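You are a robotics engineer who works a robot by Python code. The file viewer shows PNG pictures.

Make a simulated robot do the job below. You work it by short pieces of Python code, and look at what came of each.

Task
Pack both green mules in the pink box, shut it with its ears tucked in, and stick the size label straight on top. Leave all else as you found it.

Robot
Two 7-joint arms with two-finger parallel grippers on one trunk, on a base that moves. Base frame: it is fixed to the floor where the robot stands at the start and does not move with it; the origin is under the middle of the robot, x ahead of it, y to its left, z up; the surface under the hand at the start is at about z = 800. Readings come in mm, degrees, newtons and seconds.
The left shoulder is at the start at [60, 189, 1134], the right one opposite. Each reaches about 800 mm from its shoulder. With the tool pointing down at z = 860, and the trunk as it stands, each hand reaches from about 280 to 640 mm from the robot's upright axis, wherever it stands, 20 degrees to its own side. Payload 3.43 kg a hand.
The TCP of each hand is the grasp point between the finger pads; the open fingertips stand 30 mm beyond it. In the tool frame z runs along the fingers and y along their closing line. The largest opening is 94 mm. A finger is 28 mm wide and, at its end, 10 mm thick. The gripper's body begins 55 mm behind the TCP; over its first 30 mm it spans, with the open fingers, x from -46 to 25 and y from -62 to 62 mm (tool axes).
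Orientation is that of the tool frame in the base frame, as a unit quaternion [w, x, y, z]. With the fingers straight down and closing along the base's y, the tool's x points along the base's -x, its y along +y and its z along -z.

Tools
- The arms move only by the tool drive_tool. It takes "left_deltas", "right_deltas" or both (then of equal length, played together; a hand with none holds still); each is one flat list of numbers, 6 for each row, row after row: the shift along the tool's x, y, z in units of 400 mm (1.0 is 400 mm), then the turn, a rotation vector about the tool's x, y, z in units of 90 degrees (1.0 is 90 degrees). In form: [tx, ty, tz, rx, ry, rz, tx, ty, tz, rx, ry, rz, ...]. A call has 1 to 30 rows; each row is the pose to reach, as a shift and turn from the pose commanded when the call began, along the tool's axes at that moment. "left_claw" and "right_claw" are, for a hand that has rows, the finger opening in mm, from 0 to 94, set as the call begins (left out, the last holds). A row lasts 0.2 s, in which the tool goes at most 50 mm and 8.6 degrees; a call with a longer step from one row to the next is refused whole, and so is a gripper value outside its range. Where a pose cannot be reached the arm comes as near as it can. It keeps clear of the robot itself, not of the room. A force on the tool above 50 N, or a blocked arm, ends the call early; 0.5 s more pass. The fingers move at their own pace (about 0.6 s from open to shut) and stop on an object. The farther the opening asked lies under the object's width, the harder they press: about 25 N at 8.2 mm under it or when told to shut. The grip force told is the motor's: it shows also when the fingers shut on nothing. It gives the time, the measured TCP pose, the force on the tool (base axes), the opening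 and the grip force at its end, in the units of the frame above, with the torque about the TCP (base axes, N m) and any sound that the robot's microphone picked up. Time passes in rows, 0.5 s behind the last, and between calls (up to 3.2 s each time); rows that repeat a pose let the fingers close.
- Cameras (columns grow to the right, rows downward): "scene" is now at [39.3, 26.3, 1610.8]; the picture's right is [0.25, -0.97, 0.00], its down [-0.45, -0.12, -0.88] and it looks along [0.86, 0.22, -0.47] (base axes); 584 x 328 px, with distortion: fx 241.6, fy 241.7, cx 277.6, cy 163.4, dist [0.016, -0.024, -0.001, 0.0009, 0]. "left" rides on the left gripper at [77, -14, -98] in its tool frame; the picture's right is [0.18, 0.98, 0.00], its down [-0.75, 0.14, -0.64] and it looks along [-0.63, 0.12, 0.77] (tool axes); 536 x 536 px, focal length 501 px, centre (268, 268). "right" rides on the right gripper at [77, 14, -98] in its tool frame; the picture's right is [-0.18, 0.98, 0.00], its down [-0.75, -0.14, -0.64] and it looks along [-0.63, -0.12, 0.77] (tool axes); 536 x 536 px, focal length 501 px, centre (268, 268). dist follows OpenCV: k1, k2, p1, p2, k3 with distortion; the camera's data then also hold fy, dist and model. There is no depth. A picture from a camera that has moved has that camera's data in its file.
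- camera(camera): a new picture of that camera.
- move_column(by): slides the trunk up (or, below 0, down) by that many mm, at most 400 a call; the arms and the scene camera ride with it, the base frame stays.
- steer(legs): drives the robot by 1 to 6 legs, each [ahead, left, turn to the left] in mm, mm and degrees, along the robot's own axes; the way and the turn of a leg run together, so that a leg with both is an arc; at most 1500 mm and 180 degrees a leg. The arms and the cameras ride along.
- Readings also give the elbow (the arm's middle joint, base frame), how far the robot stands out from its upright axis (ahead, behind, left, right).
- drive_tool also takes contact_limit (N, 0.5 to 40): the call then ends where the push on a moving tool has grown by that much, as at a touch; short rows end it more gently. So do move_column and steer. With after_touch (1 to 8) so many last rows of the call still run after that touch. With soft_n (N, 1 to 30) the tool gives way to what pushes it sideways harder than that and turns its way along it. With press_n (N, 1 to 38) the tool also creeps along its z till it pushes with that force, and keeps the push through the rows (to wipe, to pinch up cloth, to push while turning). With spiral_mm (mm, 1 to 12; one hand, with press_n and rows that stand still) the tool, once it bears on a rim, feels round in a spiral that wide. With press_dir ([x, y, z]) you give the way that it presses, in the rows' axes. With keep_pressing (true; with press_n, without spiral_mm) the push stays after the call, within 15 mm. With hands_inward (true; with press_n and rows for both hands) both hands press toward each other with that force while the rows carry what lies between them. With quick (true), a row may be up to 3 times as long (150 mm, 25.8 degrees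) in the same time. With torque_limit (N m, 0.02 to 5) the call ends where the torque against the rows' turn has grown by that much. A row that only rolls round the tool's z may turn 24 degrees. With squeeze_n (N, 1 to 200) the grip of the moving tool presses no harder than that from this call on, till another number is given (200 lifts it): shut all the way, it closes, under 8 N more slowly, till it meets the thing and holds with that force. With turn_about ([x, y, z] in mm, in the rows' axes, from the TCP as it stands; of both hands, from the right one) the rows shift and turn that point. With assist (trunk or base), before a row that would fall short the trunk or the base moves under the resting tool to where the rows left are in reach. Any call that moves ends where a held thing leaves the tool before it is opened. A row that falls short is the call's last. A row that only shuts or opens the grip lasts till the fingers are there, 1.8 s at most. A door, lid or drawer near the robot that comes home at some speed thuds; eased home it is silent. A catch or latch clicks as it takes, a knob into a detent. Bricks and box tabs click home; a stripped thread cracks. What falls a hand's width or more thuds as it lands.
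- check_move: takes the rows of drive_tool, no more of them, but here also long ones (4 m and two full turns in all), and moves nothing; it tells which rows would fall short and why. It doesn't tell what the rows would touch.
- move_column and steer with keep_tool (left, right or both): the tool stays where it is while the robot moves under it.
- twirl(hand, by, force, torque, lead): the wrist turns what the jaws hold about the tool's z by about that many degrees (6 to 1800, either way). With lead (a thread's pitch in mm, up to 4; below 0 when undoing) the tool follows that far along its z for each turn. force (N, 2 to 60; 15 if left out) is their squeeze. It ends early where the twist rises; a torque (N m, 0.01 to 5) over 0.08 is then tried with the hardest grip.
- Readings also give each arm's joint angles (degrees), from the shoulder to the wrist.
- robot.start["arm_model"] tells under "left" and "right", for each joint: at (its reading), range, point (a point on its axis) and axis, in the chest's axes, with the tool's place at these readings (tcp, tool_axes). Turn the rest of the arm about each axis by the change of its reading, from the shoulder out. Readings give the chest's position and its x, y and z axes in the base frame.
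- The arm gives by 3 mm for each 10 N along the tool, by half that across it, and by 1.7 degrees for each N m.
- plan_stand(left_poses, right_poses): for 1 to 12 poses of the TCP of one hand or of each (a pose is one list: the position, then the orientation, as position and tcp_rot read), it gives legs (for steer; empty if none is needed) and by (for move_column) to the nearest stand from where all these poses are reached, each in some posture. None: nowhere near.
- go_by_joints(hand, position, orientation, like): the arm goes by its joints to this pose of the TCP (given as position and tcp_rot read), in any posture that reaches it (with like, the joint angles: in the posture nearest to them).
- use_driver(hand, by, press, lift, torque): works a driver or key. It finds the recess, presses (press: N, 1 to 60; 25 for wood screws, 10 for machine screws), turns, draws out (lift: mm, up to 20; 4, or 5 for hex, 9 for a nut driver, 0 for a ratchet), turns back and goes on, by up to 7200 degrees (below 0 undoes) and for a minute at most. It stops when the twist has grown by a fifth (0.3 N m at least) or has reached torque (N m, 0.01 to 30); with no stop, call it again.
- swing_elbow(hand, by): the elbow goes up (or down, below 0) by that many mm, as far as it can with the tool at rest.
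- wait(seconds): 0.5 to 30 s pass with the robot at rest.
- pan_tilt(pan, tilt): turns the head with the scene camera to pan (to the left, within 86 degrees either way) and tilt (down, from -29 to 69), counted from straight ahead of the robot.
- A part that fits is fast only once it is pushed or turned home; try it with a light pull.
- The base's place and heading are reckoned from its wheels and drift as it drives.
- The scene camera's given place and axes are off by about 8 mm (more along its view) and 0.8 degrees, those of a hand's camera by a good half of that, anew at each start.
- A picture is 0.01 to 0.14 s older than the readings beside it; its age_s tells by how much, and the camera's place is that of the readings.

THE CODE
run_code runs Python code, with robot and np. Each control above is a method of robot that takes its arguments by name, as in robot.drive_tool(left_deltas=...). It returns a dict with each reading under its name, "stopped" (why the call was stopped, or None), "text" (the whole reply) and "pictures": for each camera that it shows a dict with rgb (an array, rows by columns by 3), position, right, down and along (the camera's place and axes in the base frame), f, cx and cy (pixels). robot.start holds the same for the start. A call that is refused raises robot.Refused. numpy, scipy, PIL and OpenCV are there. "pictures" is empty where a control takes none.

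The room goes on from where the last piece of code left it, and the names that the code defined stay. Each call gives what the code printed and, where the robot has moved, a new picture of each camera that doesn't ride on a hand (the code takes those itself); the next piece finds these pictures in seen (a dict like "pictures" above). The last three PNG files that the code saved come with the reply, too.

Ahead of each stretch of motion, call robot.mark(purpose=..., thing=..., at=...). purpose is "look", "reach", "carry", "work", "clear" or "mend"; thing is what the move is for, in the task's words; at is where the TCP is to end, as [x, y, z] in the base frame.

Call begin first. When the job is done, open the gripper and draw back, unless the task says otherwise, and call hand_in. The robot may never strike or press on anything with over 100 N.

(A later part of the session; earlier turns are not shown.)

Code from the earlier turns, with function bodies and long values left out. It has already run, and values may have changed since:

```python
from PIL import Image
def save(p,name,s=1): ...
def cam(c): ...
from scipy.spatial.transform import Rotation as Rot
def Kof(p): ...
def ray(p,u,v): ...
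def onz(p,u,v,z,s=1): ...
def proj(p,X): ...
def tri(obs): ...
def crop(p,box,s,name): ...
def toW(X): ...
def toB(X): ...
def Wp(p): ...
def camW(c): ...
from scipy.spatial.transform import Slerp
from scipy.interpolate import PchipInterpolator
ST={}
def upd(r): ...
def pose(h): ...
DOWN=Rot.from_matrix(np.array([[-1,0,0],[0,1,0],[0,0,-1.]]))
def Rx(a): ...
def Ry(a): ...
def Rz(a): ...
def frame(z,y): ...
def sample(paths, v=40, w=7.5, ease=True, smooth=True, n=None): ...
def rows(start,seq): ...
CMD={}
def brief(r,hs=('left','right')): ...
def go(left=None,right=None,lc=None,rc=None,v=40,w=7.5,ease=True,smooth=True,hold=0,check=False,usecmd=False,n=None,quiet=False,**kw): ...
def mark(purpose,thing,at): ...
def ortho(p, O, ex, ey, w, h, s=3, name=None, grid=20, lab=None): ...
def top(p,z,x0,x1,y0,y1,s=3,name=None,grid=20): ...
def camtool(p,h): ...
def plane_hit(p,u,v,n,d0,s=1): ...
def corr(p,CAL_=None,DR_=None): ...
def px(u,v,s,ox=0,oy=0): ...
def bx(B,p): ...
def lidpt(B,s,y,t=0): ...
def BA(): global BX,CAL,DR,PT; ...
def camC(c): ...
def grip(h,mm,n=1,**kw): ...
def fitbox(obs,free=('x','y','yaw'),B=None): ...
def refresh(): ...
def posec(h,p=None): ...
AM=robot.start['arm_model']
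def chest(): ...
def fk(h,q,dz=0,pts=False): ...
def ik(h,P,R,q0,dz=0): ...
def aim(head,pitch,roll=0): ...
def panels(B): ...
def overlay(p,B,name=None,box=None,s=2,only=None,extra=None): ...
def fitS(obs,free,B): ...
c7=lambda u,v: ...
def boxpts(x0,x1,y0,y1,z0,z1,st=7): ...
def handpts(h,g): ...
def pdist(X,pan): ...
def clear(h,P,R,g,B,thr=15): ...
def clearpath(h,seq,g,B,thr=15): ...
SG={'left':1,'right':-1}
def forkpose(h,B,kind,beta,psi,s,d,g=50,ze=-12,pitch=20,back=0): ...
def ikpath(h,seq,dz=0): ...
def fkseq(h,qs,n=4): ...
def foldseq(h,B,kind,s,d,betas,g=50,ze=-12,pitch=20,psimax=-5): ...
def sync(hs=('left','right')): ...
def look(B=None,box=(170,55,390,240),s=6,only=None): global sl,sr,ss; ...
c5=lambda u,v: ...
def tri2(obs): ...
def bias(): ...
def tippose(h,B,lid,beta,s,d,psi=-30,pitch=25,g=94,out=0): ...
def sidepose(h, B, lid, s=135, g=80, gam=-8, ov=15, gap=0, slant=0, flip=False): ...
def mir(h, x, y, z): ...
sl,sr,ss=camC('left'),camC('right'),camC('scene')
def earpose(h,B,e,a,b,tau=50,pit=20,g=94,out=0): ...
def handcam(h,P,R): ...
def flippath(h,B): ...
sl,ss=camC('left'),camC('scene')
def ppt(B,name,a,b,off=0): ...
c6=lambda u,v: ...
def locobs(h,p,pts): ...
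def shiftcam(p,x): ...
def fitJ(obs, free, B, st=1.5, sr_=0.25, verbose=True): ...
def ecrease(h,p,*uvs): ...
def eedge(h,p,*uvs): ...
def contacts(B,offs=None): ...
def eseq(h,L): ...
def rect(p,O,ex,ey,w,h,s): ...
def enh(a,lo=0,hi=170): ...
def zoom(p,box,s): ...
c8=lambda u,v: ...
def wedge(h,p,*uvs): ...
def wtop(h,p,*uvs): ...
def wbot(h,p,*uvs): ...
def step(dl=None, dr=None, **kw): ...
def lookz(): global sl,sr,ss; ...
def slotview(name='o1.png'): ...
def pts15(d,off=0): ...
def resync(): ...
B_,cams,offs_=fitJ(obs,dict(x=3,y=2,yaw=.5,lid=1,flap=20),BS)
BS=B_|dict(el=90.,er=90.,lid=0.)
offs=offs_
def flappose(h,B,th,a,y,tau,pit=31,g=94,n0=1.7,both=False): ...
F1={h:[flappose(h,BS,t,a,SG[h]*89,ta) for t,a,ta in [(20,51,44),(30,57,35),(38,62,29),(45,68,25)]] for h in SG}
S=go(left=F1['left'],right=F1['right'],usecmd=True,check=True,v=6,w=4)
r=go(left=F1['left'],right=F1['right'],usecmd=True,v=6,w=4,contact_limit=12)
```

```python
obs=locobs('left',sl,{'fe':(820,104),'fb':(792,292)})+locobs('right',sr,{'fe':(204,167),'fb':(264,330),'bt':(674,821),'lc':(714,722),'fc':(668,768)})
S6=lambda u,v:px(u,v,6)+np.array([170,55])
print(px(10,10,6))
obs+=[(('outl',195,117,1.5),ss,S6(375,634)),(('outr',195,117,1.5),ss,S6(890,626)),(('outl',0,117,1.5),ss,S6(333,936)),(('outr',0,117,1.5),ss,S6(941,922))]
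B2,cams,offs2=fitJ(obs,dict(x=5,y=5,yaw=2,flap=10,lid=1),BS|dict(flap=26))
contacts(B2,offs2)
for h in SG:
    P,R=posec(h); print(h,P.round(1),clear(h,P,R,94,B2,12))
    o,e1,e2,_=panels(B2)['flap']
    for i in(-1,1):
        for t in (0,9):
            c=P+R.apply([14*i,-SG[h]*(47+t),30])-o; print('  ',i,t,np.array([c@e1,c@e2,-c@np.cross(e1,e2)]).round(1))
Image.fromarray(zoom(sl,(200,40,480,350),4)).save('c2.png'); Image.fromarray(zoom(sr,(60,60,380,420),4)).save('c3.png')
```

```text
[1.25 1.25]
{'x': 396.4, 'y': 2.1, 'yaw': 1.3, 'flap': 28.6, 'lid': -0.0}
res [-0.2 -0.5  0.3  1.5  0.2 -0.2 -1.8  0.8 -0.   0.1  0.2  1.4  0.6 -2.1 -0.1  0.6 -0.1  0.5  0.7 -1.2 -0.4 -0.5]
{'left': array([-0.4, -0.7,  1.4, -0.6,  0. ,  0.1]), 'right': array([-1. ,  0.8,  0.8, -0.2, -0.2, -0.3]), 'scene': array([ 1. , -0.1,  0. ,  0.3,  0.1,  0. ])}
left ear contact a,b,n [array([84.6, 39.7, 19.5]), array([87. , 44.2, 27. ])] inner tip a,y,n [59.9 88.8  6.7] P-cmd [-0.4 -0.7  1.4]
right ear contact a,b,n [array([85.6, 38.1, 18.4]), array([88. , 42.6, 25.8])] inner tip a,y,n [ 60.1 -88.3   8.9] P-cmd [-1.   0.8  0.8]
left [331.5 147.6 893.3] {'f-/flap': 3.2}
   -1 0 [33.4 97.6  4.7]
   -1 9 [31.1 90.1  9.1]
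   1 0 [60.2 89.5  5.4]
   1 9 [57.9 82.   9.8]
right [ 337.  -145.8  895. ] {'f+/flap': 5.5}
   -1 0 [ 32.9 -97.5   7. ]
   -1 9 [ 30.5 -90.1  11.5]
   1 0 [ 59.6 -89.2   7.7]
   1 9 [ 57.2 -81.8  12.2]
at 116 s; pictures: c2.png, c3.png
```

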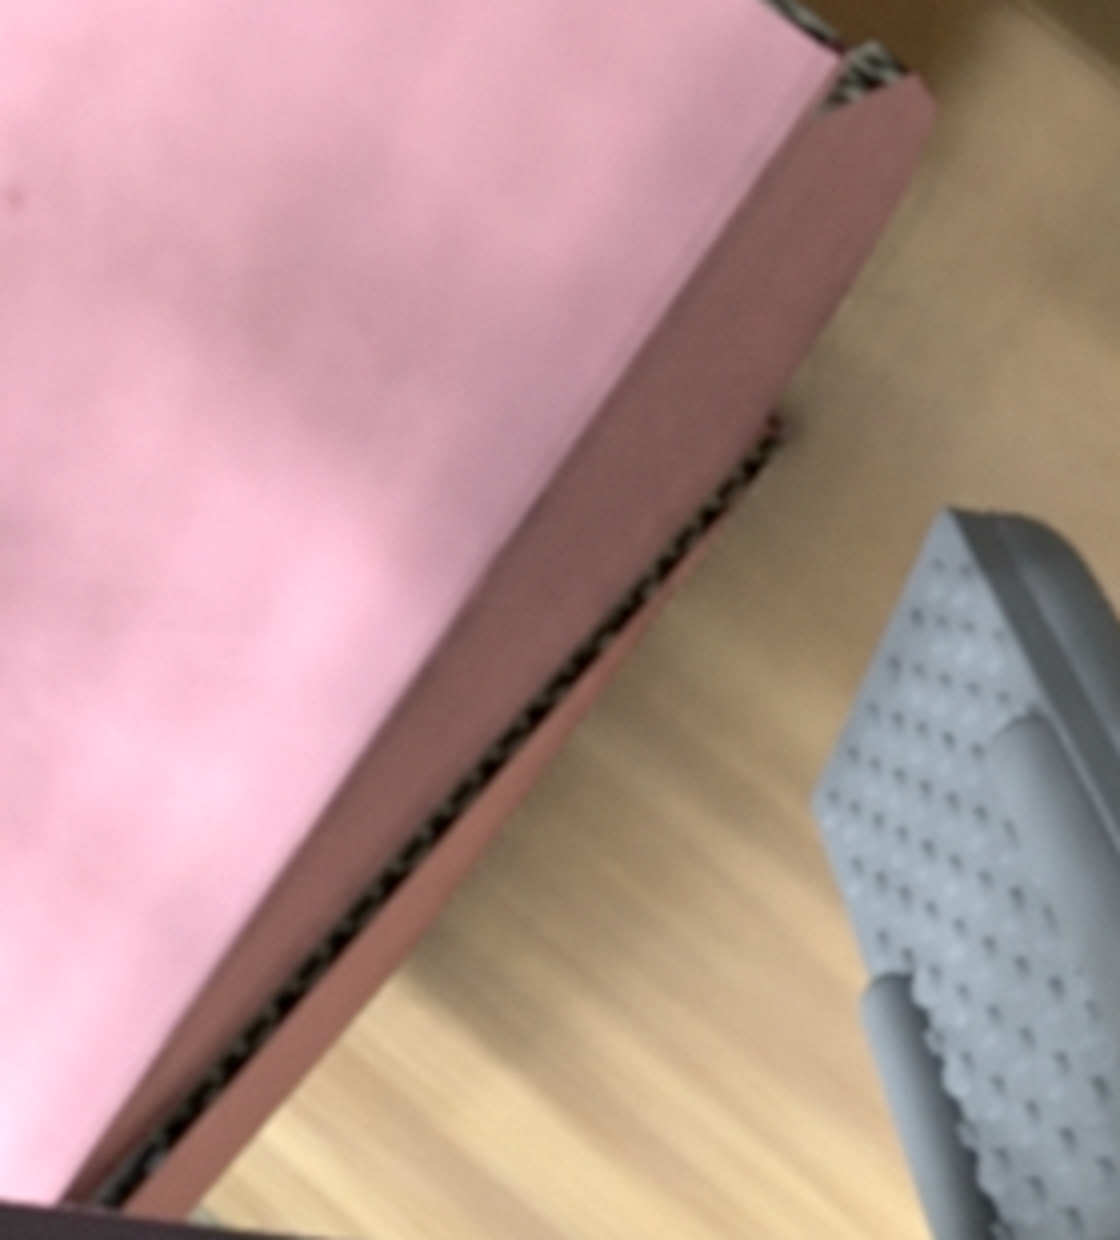

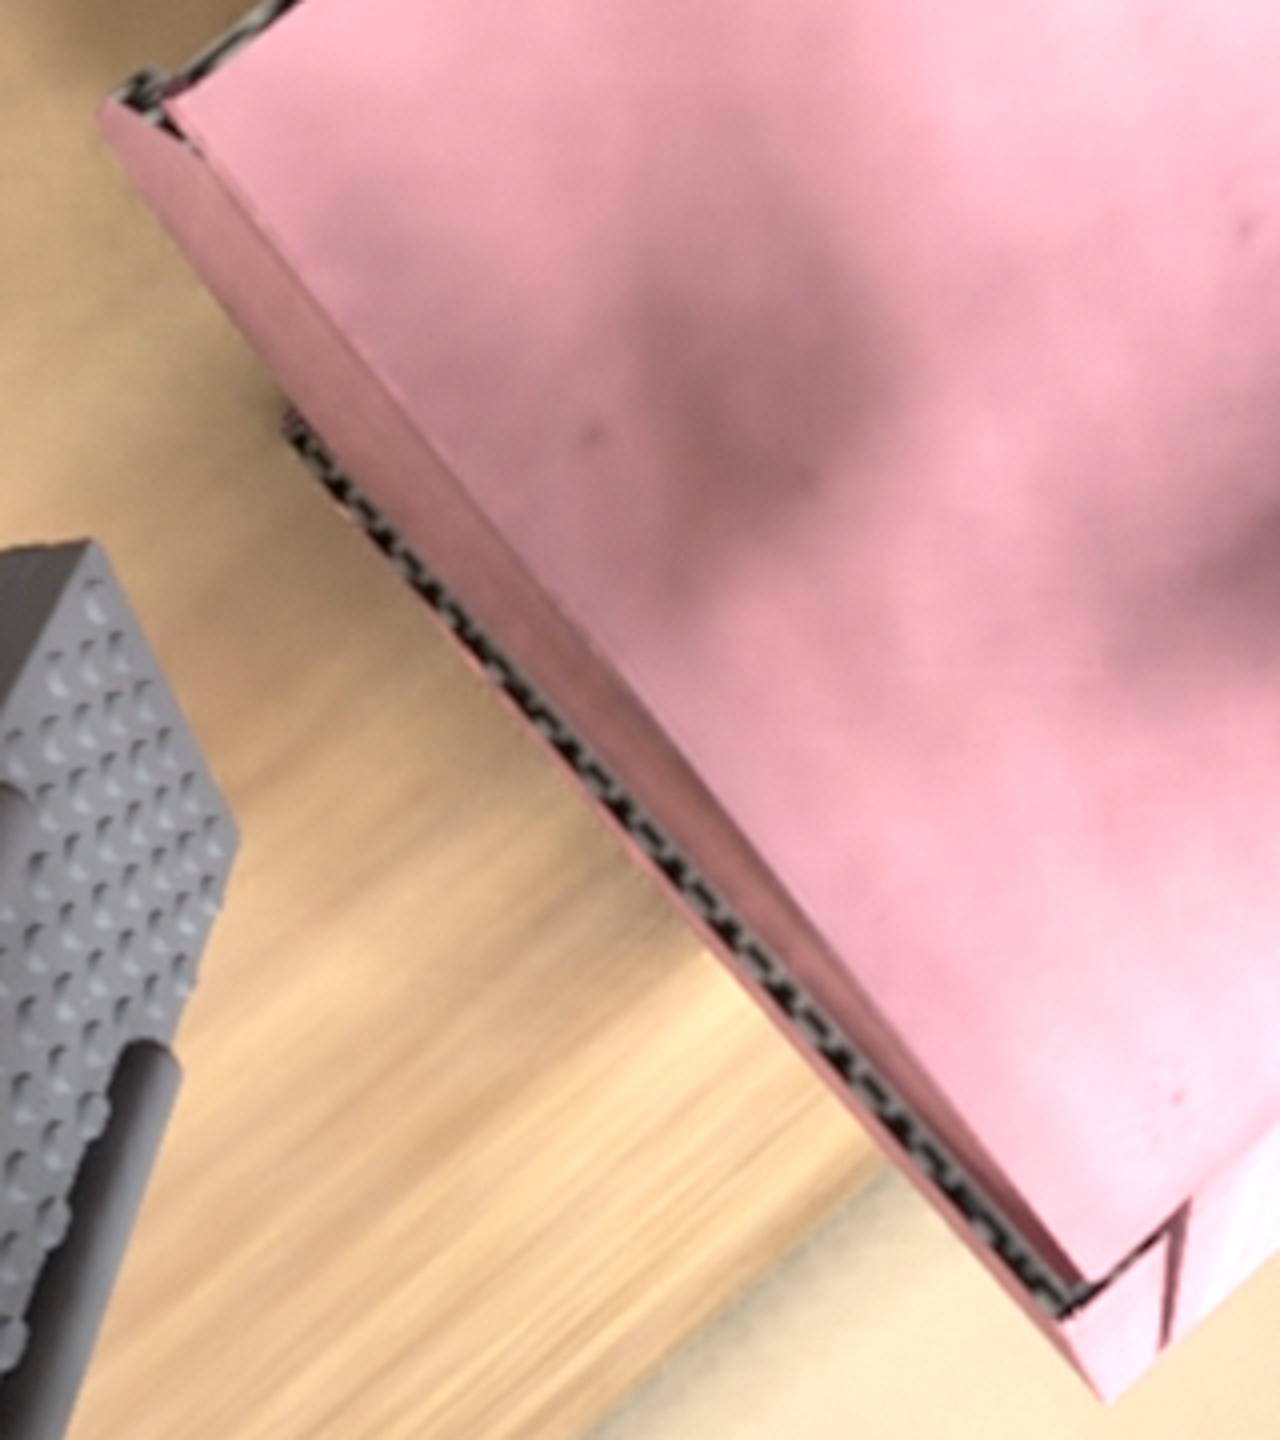

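```python
BS=B2
print(AM['left']['range'])
qL=ST['left_joint angles']
def tip(R,P,d=30): return np.array(P,float)-R.apply([0,0,d])
for hd in (-20,-35,-45):
  for pit in (45,55,65,75):
    R=aim(hd,pit); P=tip(R,[560,0,919])
    print(hd,pit,ik('left',P,R,qL),ik('left',P,R,[19,22,20,101,0,14,-2]))
print('last')
for pit in (90,80):
  for P,hd in (((552,372,840),-15.8),((567,263,840),53.3)):
    R=aim(hd,pit); print(pit,P,ik('left',np.array(P,float),R,[19,22,20,101,0,14,-2]),clear('left',np.array(P,float),R,94,BS,30))
print('label')
for roll in (90,-90):
  for P,hd,pt in (((730,360,872),0,0),((730,360,872),0,15),((440,0,935),0,15),((440,0,935),0,30)):
    R=aim(hd,pt,roll); print(roll,P,pt,ik('left',np.array(P,float),R,qL),ik('left',np.array(P,float),R,[19,22,20,101,0,-14,-2]))
```

```text
[[-129.0, 129.0], [-18.0, 155.0], [-26.0, 95.0], [2.0, 147.0], [-164.0, 164.0], [-115.0, 55.0], [-172.0, 172.0]]
-20 45 (array([-21.,  25.,  40.,  90.,   2., -20.,  -1.]), 0.0) (array([-21.,  30.,  30.,  97.,   2., -23.,  -1.]), 0.0)
-20 55 (array([-21.,  32.,  25.,  93.,   6.,  -5.,  -5.]), 0.0) (array([-21.,  33.,  23.,  94.,   6.,  -5.,  -5.]), 0.0)
-20 65 (array([-21.,  32.,  29.,  80.,  -1.,  14.,   2.]), 0.0) (array([-21.,  37.,  19.,  87.,  -2.,  12.,   3.]), 0.0)
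-20 75 (array([-21.,  38.,  24.,  71.,  -0.,  32.,   1.]), 0.0) (array([-21.,  43.,  13.,  79.,  -0.,  30.,   1.]), 0.0)
-35 45 (array([-15.,  22.,  47.,  83., -44., -21.,  27.]), 0.0) (array([-15.,  36.,  21., 101., -35., -25.,  18.]), 0.0)
-35 55 (array([-16.,  34.,  22.,  93., -74., -11.,  58.]), 0.0) (array([-16.,  11.,  72.,  53.,  44.,  16., -59.]), 0.0)
-35 65 (array([ -18.,   39.,   14.,   89., -151.,  -15.,  136.]), 0.0) (array([-18.,  33.,  28.,  80.,  25.,  17., -40.]), 0.0)
-35 75 (array([-19.,  38.,  26.,  69.,   8.,  33., -22.]), 0.0) (array([-19.,  43.,  13.,  78.,   8.,  31., -22.]), 0.0)
-45 45 (array([-11.,  28.,  39.,  85., -65., -26.,  37.]), 0.0) (array([-11.,  40.,  14., 102., -57., -28.,  28.]), 0.0)
-45 55 (array([-13.,  36.,  21.,  91., -93., -18.,  67.]), 0.0) (array([-13.,  14.,  68.,  53.,  52.,  23., -77.]), 0.0)
-45 65 (array([ -16.,   39.,   17.,   85., -144.,  -21.,  118.]), 0.0) (array([-16.,  32.,  31.,  76.,  33.,  23., -58.]), 0.0)
-45 75 (array([ -17.,   56.,  -12.,   93., -163.,  -31.,  138.]), 5.2) (array([-18.,  44.,  13.,  77.,  13.,  33., -37.]), 0.0)
last
90 (552, 372, 840) (array([ 20.,  67.,   7.,  61.,   0.,  46., -36.]), 0.0) {'f+/table': 9.4, 'f-/table': 9.4}
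90 (567, 263, 840) (array([ 8., 64.,  9., 64.,  0., 43., 45.]), 0.0) {'f+/table': 9.4, 'f-/table': 9.4, 'cam/outl': 13.0, 'cam/inl': 16.4, 'cam/topl': 13.0, 'cam/lid': 17.4, 'cam/wingl': 17.4}
80 (552, 372, 840) (array([ 23.,  60.,  14.,  68.,  12.,  32., -48.]), 0.0) {'f+/table': 7.4, 'f-/table': 7.4}
80 (567, 263, 840) (array([  5.,  58.,  16.,  69., -14.,  32.,  60.]), 0.0) {'f+/table': 7.4, 'f-/table': 7.4, 'cam/outl': -1.4, 'cam/inl': -1.3, 'cam/topl': -0.2, 'cam/lid': 2.3, 'cam/wingl': 1.8}
label
90 (730, 360, 872) 0 (array([ 20.,  88.,  19.,  35., -25., -54., -75.]), 0.0) (array([ 20.,  91.,  10.,  43., -24., -56., -76.]), 0.0)
90 (730, 360, 872) 15 (array([ 20.,  75.,  27.,  38., -32., -38., -69.]), 0.0) (array([ 20.,  80.,  13.,  50., -30., -41., -72.]), 0.0)
90 (440, 0, 935) 15 (array([-46.,  35.,  44., 106.,  45., -79., -86.]), 0.0) (array([-46.,  41.,  35., 112.,  45., -81., -84.]), 0.0)
90 (440, 0, 935) 30 (array([-43.,  30.,  35., 113.,  44., -59., -91.]), 0.0) (array([-43.,  35.,  27., 118.,  43., -61., -89.]), 0.0)
-90 (730, 360, 872) 0 (array([ 20.,  90.,  13.,  40., -24., -56., 104.]), 0.0) (array([ 20.,  93.,   5.,  47., -24., -57., 104.]), 0.0)
-90 (730, 360, 872) 15 (array([ 20.,  79.,  16.,  48., -30., -41., 108.]), 0.0) (array([ 20.,  83.,   6.,  56., -29., -42., 107.]), 0.0)
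-90 (440, 0, 935) 15 (array([-46.,  23.,  64.,  92.,  47., -74.,  89.]), 0.0) (array([-46.,  27.,  57.,  97.,  46., -76.,  91.]), 0.0)
-90 (440, 0, 935) 30 (array([-43.,  18.,  54., 101.,  46., -55.,  84.]), 0.0) (array([-43.,  21.,  49., 104.,  45., -56.,  86.]), 0.0)
at 116 s; pictures: none, as the robot has not moved
```

```python
sync()
def onplane(R,xy,z,g,gap):
    V=R.apply(np.array([[14*i,s*(g/2+t),30] for i in(-1,1) for s in(-1,1) for t in(0,9)]))
    lo=V[V[:,2]<V[:,2].min()+.5]
    return np.array([xy[0],xy[1],z+gap])-np.r_[lo.mean(0)[:2],V[:,2].min()]
lidz=BS['tz']+BS['H']+3
P0,R0=CMD['left']
Rp=aim(-20,65); Pp=onplane(Rp,(555,-10),lidz,94,5)
qa,_=ik('left',P0+[5,8,50],R0,qL)
qb,_=ik('left',np.array([440,75,1015.]),aim(-17,50),[-15,15,45,112,0,-25,0])
qc,_=ik('left',Pp+[-12,4,28],aim(-20,63),[-21,30,29,85,0,12,0])
print(qa,qb,qc,Pp)
off=P0-fk('left',qL)[0]; print('fk off',off)
LP=[(P0+[2,4,22],R0)]+fkseq('left',[qa,qb,qc],3)+[(Pp,Rp)]
th=BS['flap']
RP=[flappose('right',BS,th,62,-86,26,pit=30,n0=12),flappose('right',BS,th,75,-75,12,pit=28,n0=20)]
Pe,Re=flappose('right',BS,th,108,-25,0,pit=27,n0=12,both=True); RP.append((Pe,Re))
RP.append(flappose('right',BS,th,108,-25,0,pit=27,n0=4,both=True))
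def resamp(start,P,n):
    S=sample({'h':[start]+P},n=n,ease=False,v=1e3,w=1e2) if False else None
    pts=[start]+P; c=np.r_[0,np.cumsum([max(np.linalg.norm(b[0]-a[0])/40,np.degrees((a[1].inv()*b[1]).magnitude())/7.5)+1e-3 for a,b in zip(pts[:-1],pts[1:])])]
    t=np.linspace(0,c[-1],n+1)[1:]; t[-1]=c[-1]; X=PchipInterpolator(c,np.array([p for p,_ in pts]))(t); R=Slerp(c,Rot.concatenate([r for _,r in pts]))(t)
    return [(X[i],R[i]) for i in range(n)]
RP2=resamp(CMD['right'],RP,len(LP))
S=go(left=LP,right=RP2,usecmd=True,v=35,w=6,check=True)
for h in S: print(h,clearpath(h,S[h],94,BS,12))
for (p,R),(q,e) in zip(S['left'],ikpath('left',S['left'])): print(p.round(0),q,e)
print(ikpath('right',S['right'])[-1],S['right'][-1][0])
```

```text
[ 20.   2.  52. 128. -59. -46.  49.] [-17.  -0.  36. 119.  -1. -15.   1.] [-22.  27.  27.  84.  -4.  15.   6.] [555.01 -10.   956.16]
fk off [2.76 1.21 0.15]
15 rows; left hand would fall short: row 13, 14, 15 (row 13: the arm can't take that pose from this posture; short by 33.0 mm and 3.0 degrees; another posture of the arm reaches the last pose; with assist the robot looks for a place from which the rows are in reach)
right hand would fall short: row 12, 13, 14, 15 (row 12: the arm would meet the robot's body; short by 6.0 mm and 1.0 degrees; the last pose is in reach with the trunk moved by 50.0 mm; with assist the robot looks for a place from which the rows are in reach)
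left {'f+/lid': (5.0, 14), 'f-/lid': (5.0, 14)}
right {'f+/flap': (2.5, 14), 'f-/flap': (2.5, 14), 'f-/earr': (6.7, 10)}
[332. 150. 904.] [ 19.   7.  61. 121. -53. -50.  42.] 0.0
[335. 152. 920.] [ 18.   4.  58. 124. -54. -48.  43.] 0.0
[349. 155. 934.] [ 15.   0.  56. 125. -50. -44.  41.] 0.0
[370. 157. 945.] [ 11.  -2.  54. 123. -46. -39.  39.] 0.0
[390. 158. 957.] [  8.  -4.  53. 121. -42. -34.  36.] 0.0
[408. 151. 969.] [  3.  -5.  53. 118. -37. -28.  32.] 0.0
[424. 134. 981.] [ -3.  -8.  54. 114. -28. -22.  25.] 0.0
[432. 111. 998.] [ -9. -11.  54. 112. -21. -16.  19.] 0.0
[ 437.   80. 1014.] [-16. -13.  55. 108.  -7. -10.   7.] 0.0
[ 455.   60. 1013.] [-18.  -8.  52. 102.   0.  -5.   0.] 0.0
[ 485.   43. 1005.] [-19.  -0.  51.  93.   3.   2.  -2.] 0.0
[511.  25. 997.] [-20.   8.  47.  85.  -2.   8.   3.] 0.0
[536.   4. 988.] [-22.  17.  42.  76.  -3.  16.   5.] 0.0
[550.  -7. 971.] [-22.  24.  40.  71.  -3.  20.   5.] 0.0
[555. -10. 956.] [-22.  27.  39.  68.  -3.  20.   5.] 0.0
(array([-48.,  11.,  43., 125.,  47., -27.,  -0.]), 0.0) [295.99 -25.12 902.08]
at 116 s; pictures: scene
```

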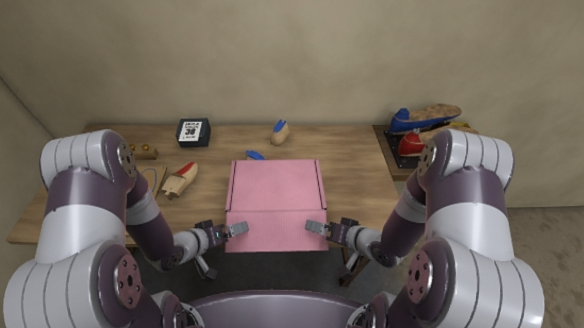

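```python
SH=np.array([60,189.])
def az(P,h='left'): return float(np.degrees(np.arctan2(P[1]-SG[h]*189,P[0]-60)))
def inpl(P,pit,dh=0,h='left'): return (np.array(P,float),aim(az(P,h)+dh,pit))
for dh in (0,1.5,-1.5):
    Rp=aim(az((555,-10))+dh,65); Pp=onplane(Rp,(555,-10),lidz,94,5)
    LP=[(P0+[2,4,22],R0),(np.array([365,135,965.]),Slerp([0,1],Rot.concatenate([R0,aim(-13,42)]))(.55)),inpl((420,85,1000),42,dh),inpl((490,35,1005),52,dh),inpl((540,0,985),63,dh),(Pp,Rp)]
    S=go(left=LP,usecmd=True,v=35,w=6,check=True); print(clearpath('left',S['left'],94,BS,12))
for y in (-60,-75,-85):
    RP=[flappose('right',BS,th,62,-86,26,pit=30,n0=12),flappose('right',BS,th,75,-75,12,pit=28,n0=20),flappose('right',BS,th,106,y,0,pit=27,n0=12,both=True),flappose('right',BS,th,106,y,0,pit=27,n0=4,both=True)]
    RP+=[flappose('right',BS,t,106,y,0,pit=27+(t-th)*.25,n0=1,both=True) for t in (45,60,75,90)]
    S=go(right=RP,usecmd=True,v=20,w=6,check=True); print(clearpath('right',S['right'][-1:],94,BS|dict(flap=90),12))
```

```text
14 rows; left hand would fall short: row 12, 13, 14 (row 12: the arm can't take that pose from this posture; short by 22.0 mm and 4.0 degrees; another posture of the arm reaches the last pose; with assist the robot looks for a place from which the rows are in reach)
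{'f+/lid': (5.0, 13), 'f-/lid': (5.0, 13)}
14 rows; left hand would fall short: row 12, 13, 14 (row 12: the arm can't take that pose from this posture; short by 22.0 mm and 4.0 degrees; another posture of the arm reaches the last pose; with assist the robot looks for a place from which the rows are in reach)
{'f+/lid': (5.0, 13), 'f-/lid': (5.0, 13)}
15 rows; every row is in reach
{'f+/lid': (5.0, 14), 'f-/lid': (5.0, 14)}
14 rows; right hand would fall short: row 7, 8, 9 (row 7: the arm would meet the robot's body; short by 17.0 mm and 2.0 degrees; another posture of the arm reaches the last pose; with assist the robot looks for a place from which the rows are in reach)
{'f+/front': (3.7, 0), 'f+/flap': (-0.5, 0), 'f+/table': (9.9, 0), 'f-/front': (3.7, 0), 'f-/flap': (-0.5, 0), 'f-/table': (9.9, 0)}
14 rows; right hand would fall short: row 7, 8, 9 (row 7: the arm would meet the robot's body; short by 15.0 mm and 2.0 degrees; another posture of the arm reaches the last pose; with assist the robot looks for a place from which the rows are in reach)
{'f+/front': (3.7, 0), 'f+/flap': (-0.5, 0), 'f+/table': (9.9, 0), 'f-/front': (3.7, 0), 'f-/inr': (10.7, 0), 'f-/flap': (-0.5, 0), 'f-/table': (9.9, 0)}
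13 rows; right hand would fall short: row 7, 8 (row 7: the arm would meet the robot's body; short by 21.0 mm and 5.0 degrees; another posture of the arm reaches the last pose; with assist the robot looks for a place from which the rows are in reach)
{'f+/front': (3.7, 0), 'f+/flap': (-0.5, 0), 'f+/table': (9.9, 0), 'f-/front': (3.7, 0), 'f-/outr': (8.2, 0), 'f-/inr': (6.3, 0), 'f-/flap': (-0.5, 0), 'f-/earr': (4.8, 0), 'f-/table': (9.9, 0)}
at 116 s; pictures: scene
```

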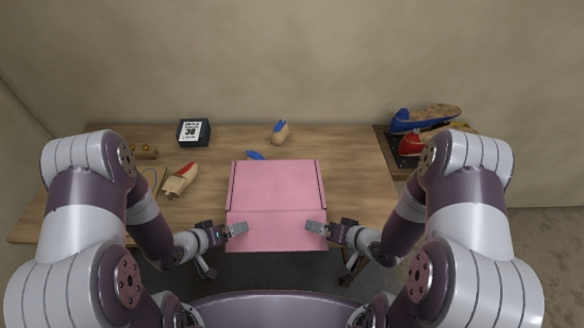

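```python
Rp=aim(-22,47); Pp=onplane(Rp,(560,-25),lidz,94,5)
sl_=Slerp([0,1],Rot.concatenate([R0,Rp]))
LP=[(P0+[2,4,22],R0),(np.array([365,125,975.]),sl_(.4)),(np.array([440,55,995.]),sl_(.85)),(Pp+[-22,9,24],Rp),(Pp,Rp)]
S=go(left=LP,usecmd=True,v=35,w=6,check=True); print(clearpath('left',S['left'],94,BS,25)); print(ikpath('left',S['left'])[-1],Pp)
for y,p0,p1 in ((-60,15,25),(-60,20,25),(-70,20,28)):
    RP=[flappose('right',BS,th,62,-86,26,pit=28,n0=12),flappose('right',BS,th,75,-60,12,pit=24,n0=20),flappose('right',BS,th,106,y,0,pit=p0,n0=12,both=True),flappose('right',BS,th,106,y,0,pit=p0,n0=4,both=True)]
    RP+=[flappose('right',BS,t,106-(t-th)*.15,y,0,pit=p0+(p1-p0)*((t-th)/(90-th))**2,n0=1,both=True) for t in (45,60,75,90)]
    S=go(right=RP,usecmd=True,v=20,w=6,check=True); print(clearpath('right',S['right'][-1:],94,BS|dict(flap=90),12)); print([q for q,e in ikpath('right',S['right'])][3::2])
```

```text
13 rows; every row is in reach
{'f+/earl': (16.4, 3), 'f-/flap': (15.5, 0), 'f+/outl': (18.3, 4), 'f+/flap': (16.3, 4), 'f+/front': (20.4, 4), 'f+/topl': (18.8, 4), 'f+/inl': (21.9, 4), 'f+/lid': (5.0, 12), 'f+/wingl': (21.7, 4), 'f-/lid': (5.0, 12), 'f+/back': (12.4, 12)}
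(array([-24.,  22.,  46.,  79.,   7., -10.,  -5.]), 0.0) [550.52 -21.17 954.54]
14 rows; every row is in reach
{'f+/front': (3.7, 0), 'f+/flap': (-0.5, 0), 'f-/front': (3.7, 0), 'f-/flap': (-0.5, 0), 'body/lid': (8.2, 0), 'body/flap': (8.2, 0)}
[array([ -1.,  -4.,  56., 126., -34., -29.,  39.]), array([-20.,  -8.,  56., 124.,  -2., -14.,  23.]), array([-34.,  15.,  29., 133.,  39., -13.,  -6.]), array([-32.,  19.,  35., 125.,  33., -15.,  -2.]), array([-30.,  24.,  39., 119.,  28., -21.,   1.]), array([-30.,  26.,  40., 115.,  27., -26.,   2.])]
14 rows; every row is in reach
{'f+/front': (3.7, 0), 'f+/flap': (-0.5, 0), 'f-/front': (3.7, 0), 'f-/flap': (-0.5, 0), 'body/lid': (8.2, 0), 'body/flap': (8.2, 0)}
[array([ -1.,  -4.,  56., 126., -34., -29.,  39.]), array([-21.,  -7.,  55., 125.,   1., -17.,  20.]), array([-36.,   9.,  38., 131.,  37., -19.,  -2.]), array([-34.,  15.,  42., 123.,  32., -21.,   1.]), array([-31.,  21.,  44., 117.,  29., -24.,   1.]), array([-30.,  24.,  44., 113.,  28., -25.,   0.])]
13 rows; every row is in reach
{'f+/front': (3.7, 0), 'f+/flap': (-0.5, 0), 'f-/front': (3.7, 0), 'f-/flap': (-0.5, 0)}
[array([ -3.,  -5.,  56., 126., -33., -27.,  38.]), array([-24.,  -4.,  52., 127.,   9., -18.,  15.]), array([-34.,  10.,  41., 129.,  33., -20.,  -1.]), array([-31.,  16.,  45., 121.,  28., -23.,   2.]), array([-29.,  21.,  47., 115.,  26., -29.,   3.])]
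at 116 s; pictures: scene
```

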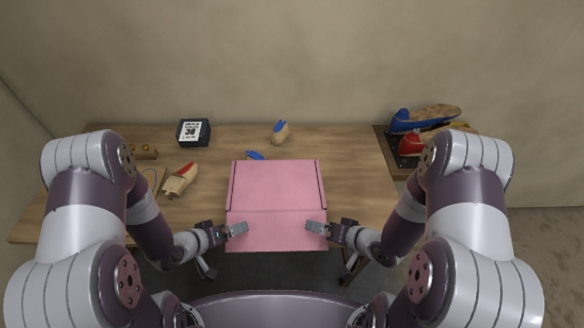

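```python
Rp=aim(-24,45); Pp=onplane(Rp,(550,-35),lidz,94,5)
sl_=Slerp([0,1],Rot.concatenate([R0,Rp]))
LP=[(P0+[2,4,22],R0),(np.array([362,128,978.]),sl_(.4)),(np.array([440,50,995.]),sl_(.85)),(Pp+[-22,9,24],Rp),(Pp,Rp)]
y,p0,p1=-62,19,28
RP=[flappose('right',BS,th,62,-86,26,pit=28,n0=12),flappose('right',BS,th,75,-60,12,pit=24,n0=20),flappose('right',BS,th,106,y,0,pit=p0,n0=12,both=True),flappose('right',BS,th,106,y,0,pit=p0,n0=5,both=True)]
RP2=resamp(CMD['right'],RP,len(LP))
S=go(left=LP,right=RP2,usecmd=True,v=32,w=6,check=True)
ok=True
for h in S: 
    c=clearpath(h,S[h],94,BS,12); print(h,c); ok&=all(v[0]>2 for v in c.values())
print(ok)
```

```text
14 rows; every row is in reach
left {'f-/flap': (9.0, 0), 'f+/lid': (5.0, 13), 'f-/lid': (5.0, 13)}
right {'f+/flap': (3.5, 13), 'f-/flap': (3.5, 13), 'f-/earr': (3.7, 9)}
True
at 116 s; pictures: scene
```

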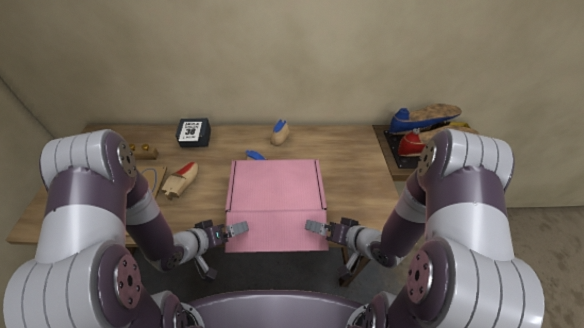

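```python
RP=[flappose('right',BS,th,62,-86,24,pit=28,n0=12),flappose('right',BS,th,75,-66,7,pit=24,n0=22),flappose('right',BS,th,104,y-6,0,pit=p0,n0=15,both=True),flappose('right',BS,th,106,y,0,pit=p0,n0=5,both=True)]
RP2=resamp(CMD['right'],RP,len(LP))
S=go(left=LP,right=RP2,usecmd=True,v=32,w=6,check=True)
ok=True
for h in S: 
    c=clearpath(h,S[h],94,BS,12); print(h,c); ok&=all(v[0]>3 for v in c.values())
if ok:
    mark('reach','lid and front flap of the pink box',Pp)
    r=go(left=LP,right=RP2,usecmd=True,v=32,w=6)
    look(BS,only=('lid','flap','out','back'))
```

```text
14 rows; every row is in reach
left {'f-/flap': (8.6, 0), 'f+/lid': (5.0, 13), 'f-/lid': (5.0, 13)}
right {'f+/flap': (3.5, 13), 'f-/flap': (3.5, 13)}
t 119.3 stopped: None
left p [539.4 -33.4 952.1] z [ 0.64 -0.28 -0.71] y [0.41 0.91 0.01] F [-0.4  0.3  0.5] T [ 0.    0.   -0.01] open 94.2 grip 0.1 q [-25.5, 21.2, 47.4, 81.0, 5.8, -14.2, -5.0]
right p [301.1 -62.1 906.7] z [ 0.32  0.   -0.95] y [-0.03  1.   -0.01] F [-2.1 -1.8  4.7] T [-0.11 -0.07 -0.07] open 93.8 grip 0.1 q [-35.5, 8.0, 43.5, 126.1, 39.6, -17.0, -6.0]
  >> left joints allow a turn about the tool's z of: [160.0, -330.0]
  >> right joints allow a turn about the tool's z of: [240.0, -180.0]
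at 119 s; pictures: scene, left.png, right.png, c1.png
```

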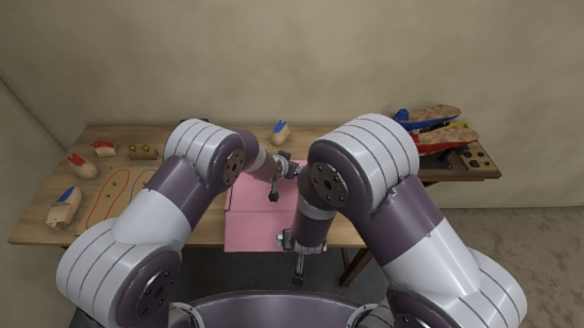

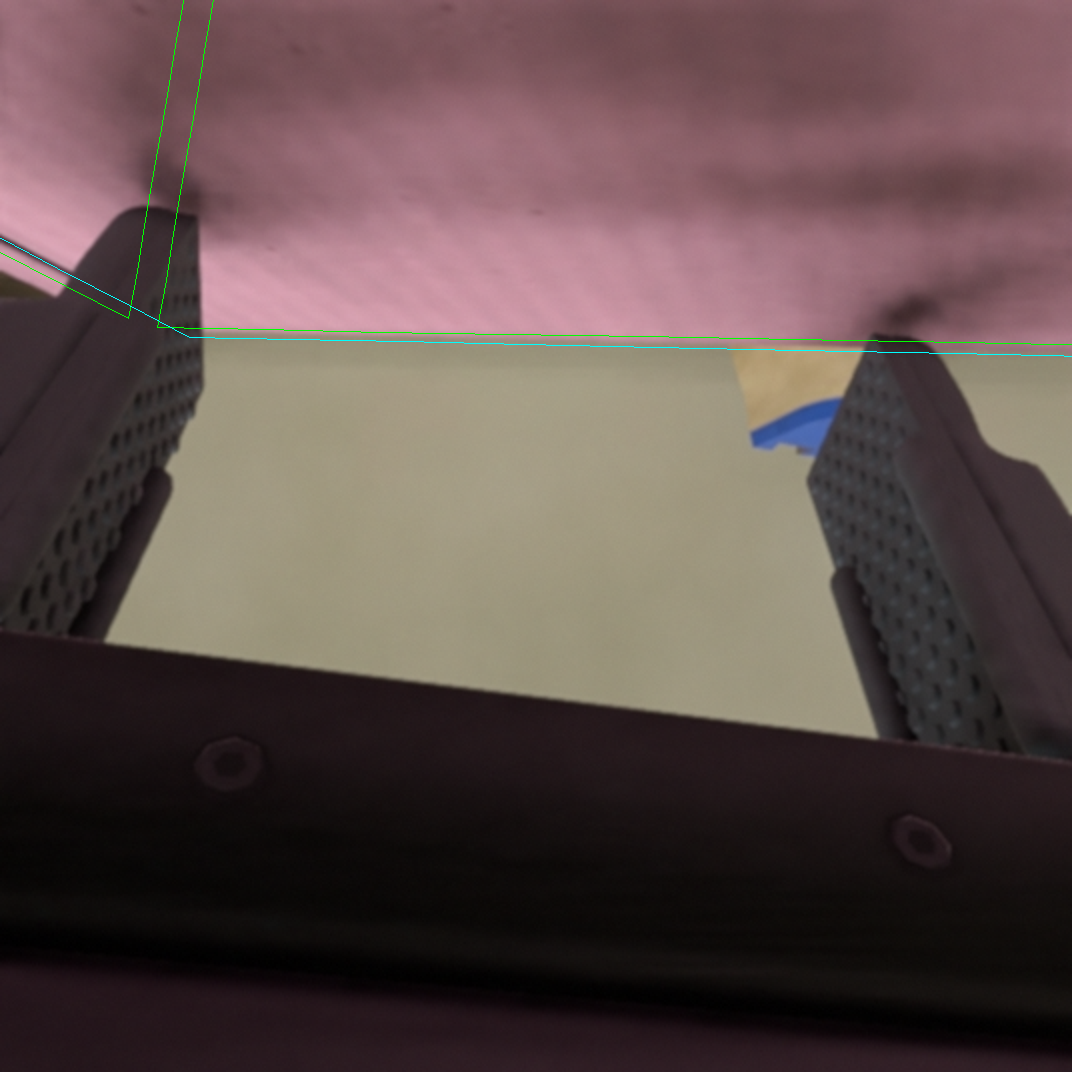

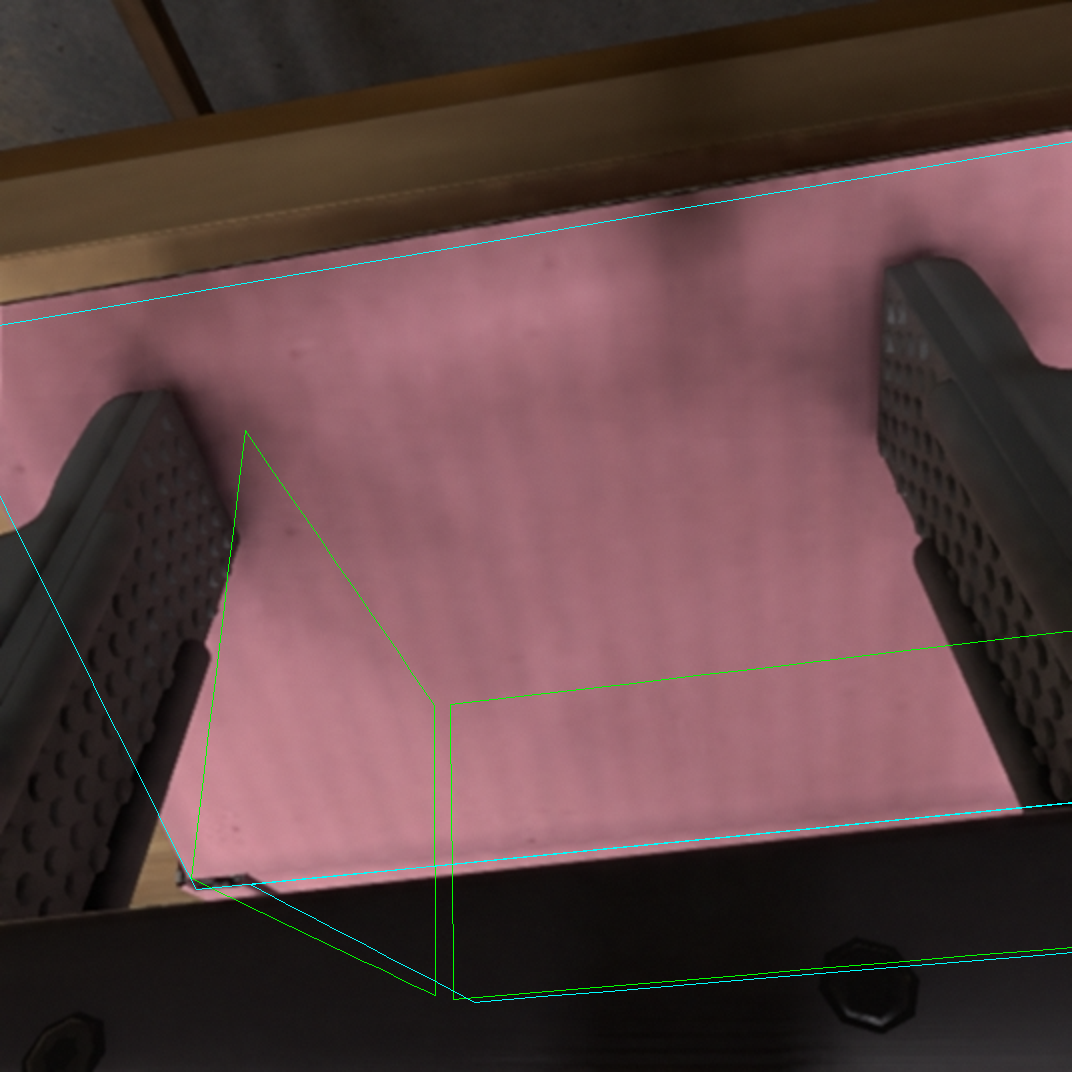

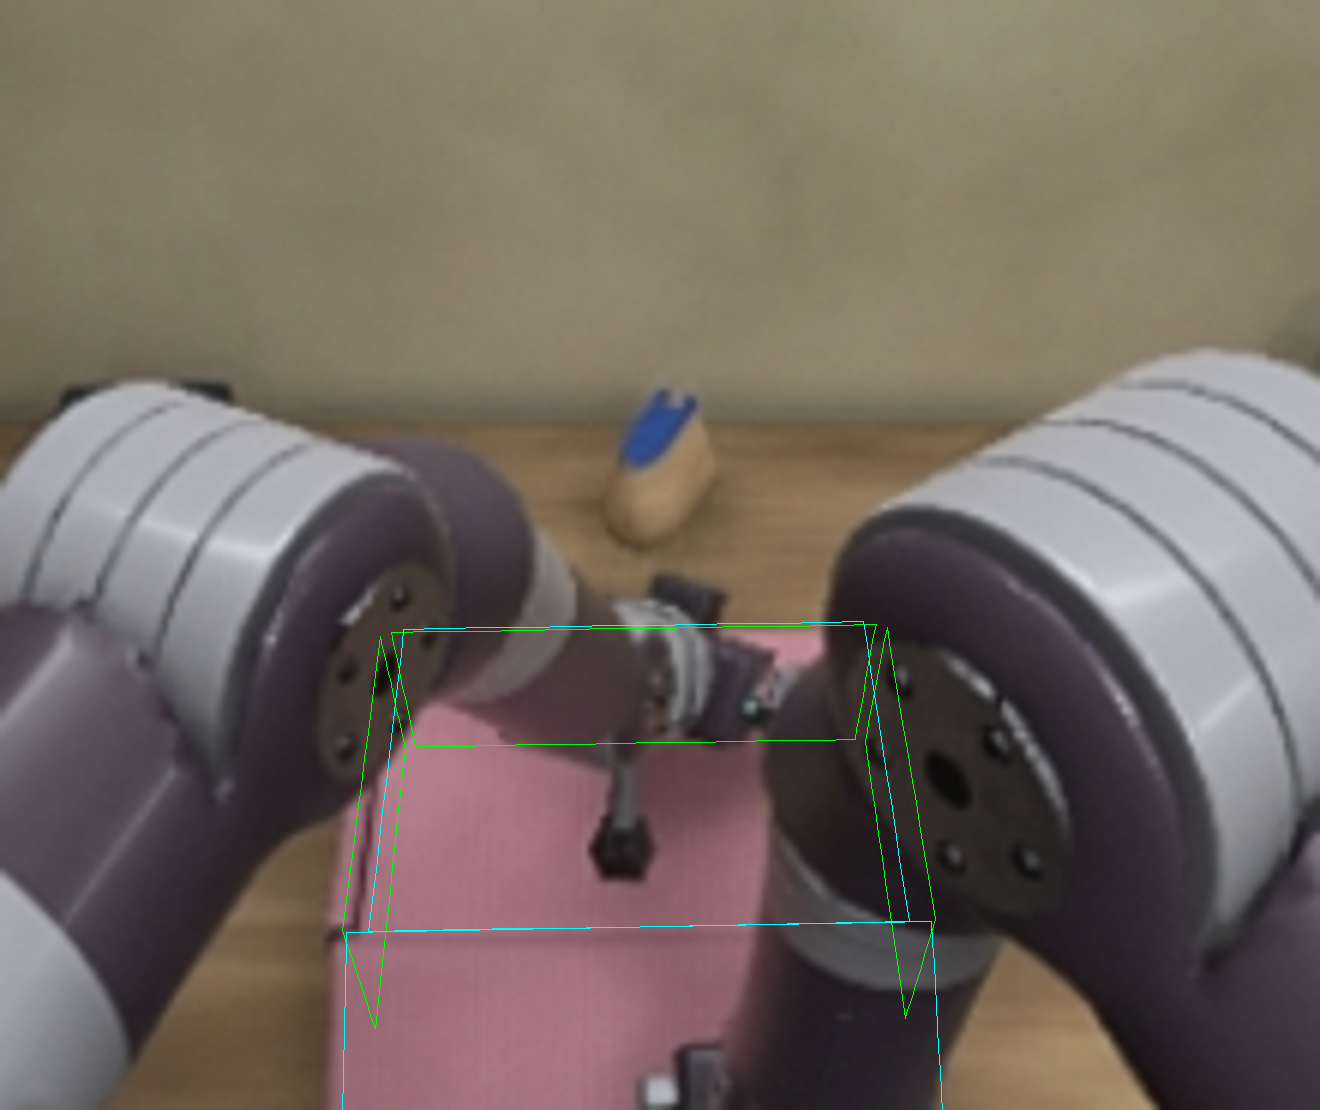

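```python
mark('work','lid of the pink box',Pp+[0,0,-6])
d=CMD['left'][1].inv().apply([0,0,-1.])
r=upd(robot.drive_tool(left_deltas=[0.]*6*5,press_n=18,press_dir=[float(x) for x in d],keep_pressing=True)); brief(r)
CMD.pop('left',None)
look(BS,only=('lid','flap','out','back'))
```

```text
t 120.5 stopped: None
left p [538.1 -33.1 948.6] z [ 0.65 -0.29 -0.7 ] y [0.41 0.91 0.  ] F [-0.4  1.4 18.4] T [-0.29 -0.05 -0.02] open 93.6 grip 0.1 q [-25.4, 21.8, 48.2, 80.6, 4.1, -16.1, -3.0]
right p [300.2 -61.2 906.5] z [ 0.32  0.   -0.95] y [-0.03  1.   -0.01] F [-0.5  1.5  1.1] T [-0.09 -0.06 -0.01] open 93.7 grip 0.1 q [-35.3, 8.0, 43.8, 125.8, 39.1, -17.0, -5.7]
  >> left joints allow a turn about the tool's z of: [160.0, -330.0]
at 121 s; pictures: scene, left.png, right.png, c1.png
```

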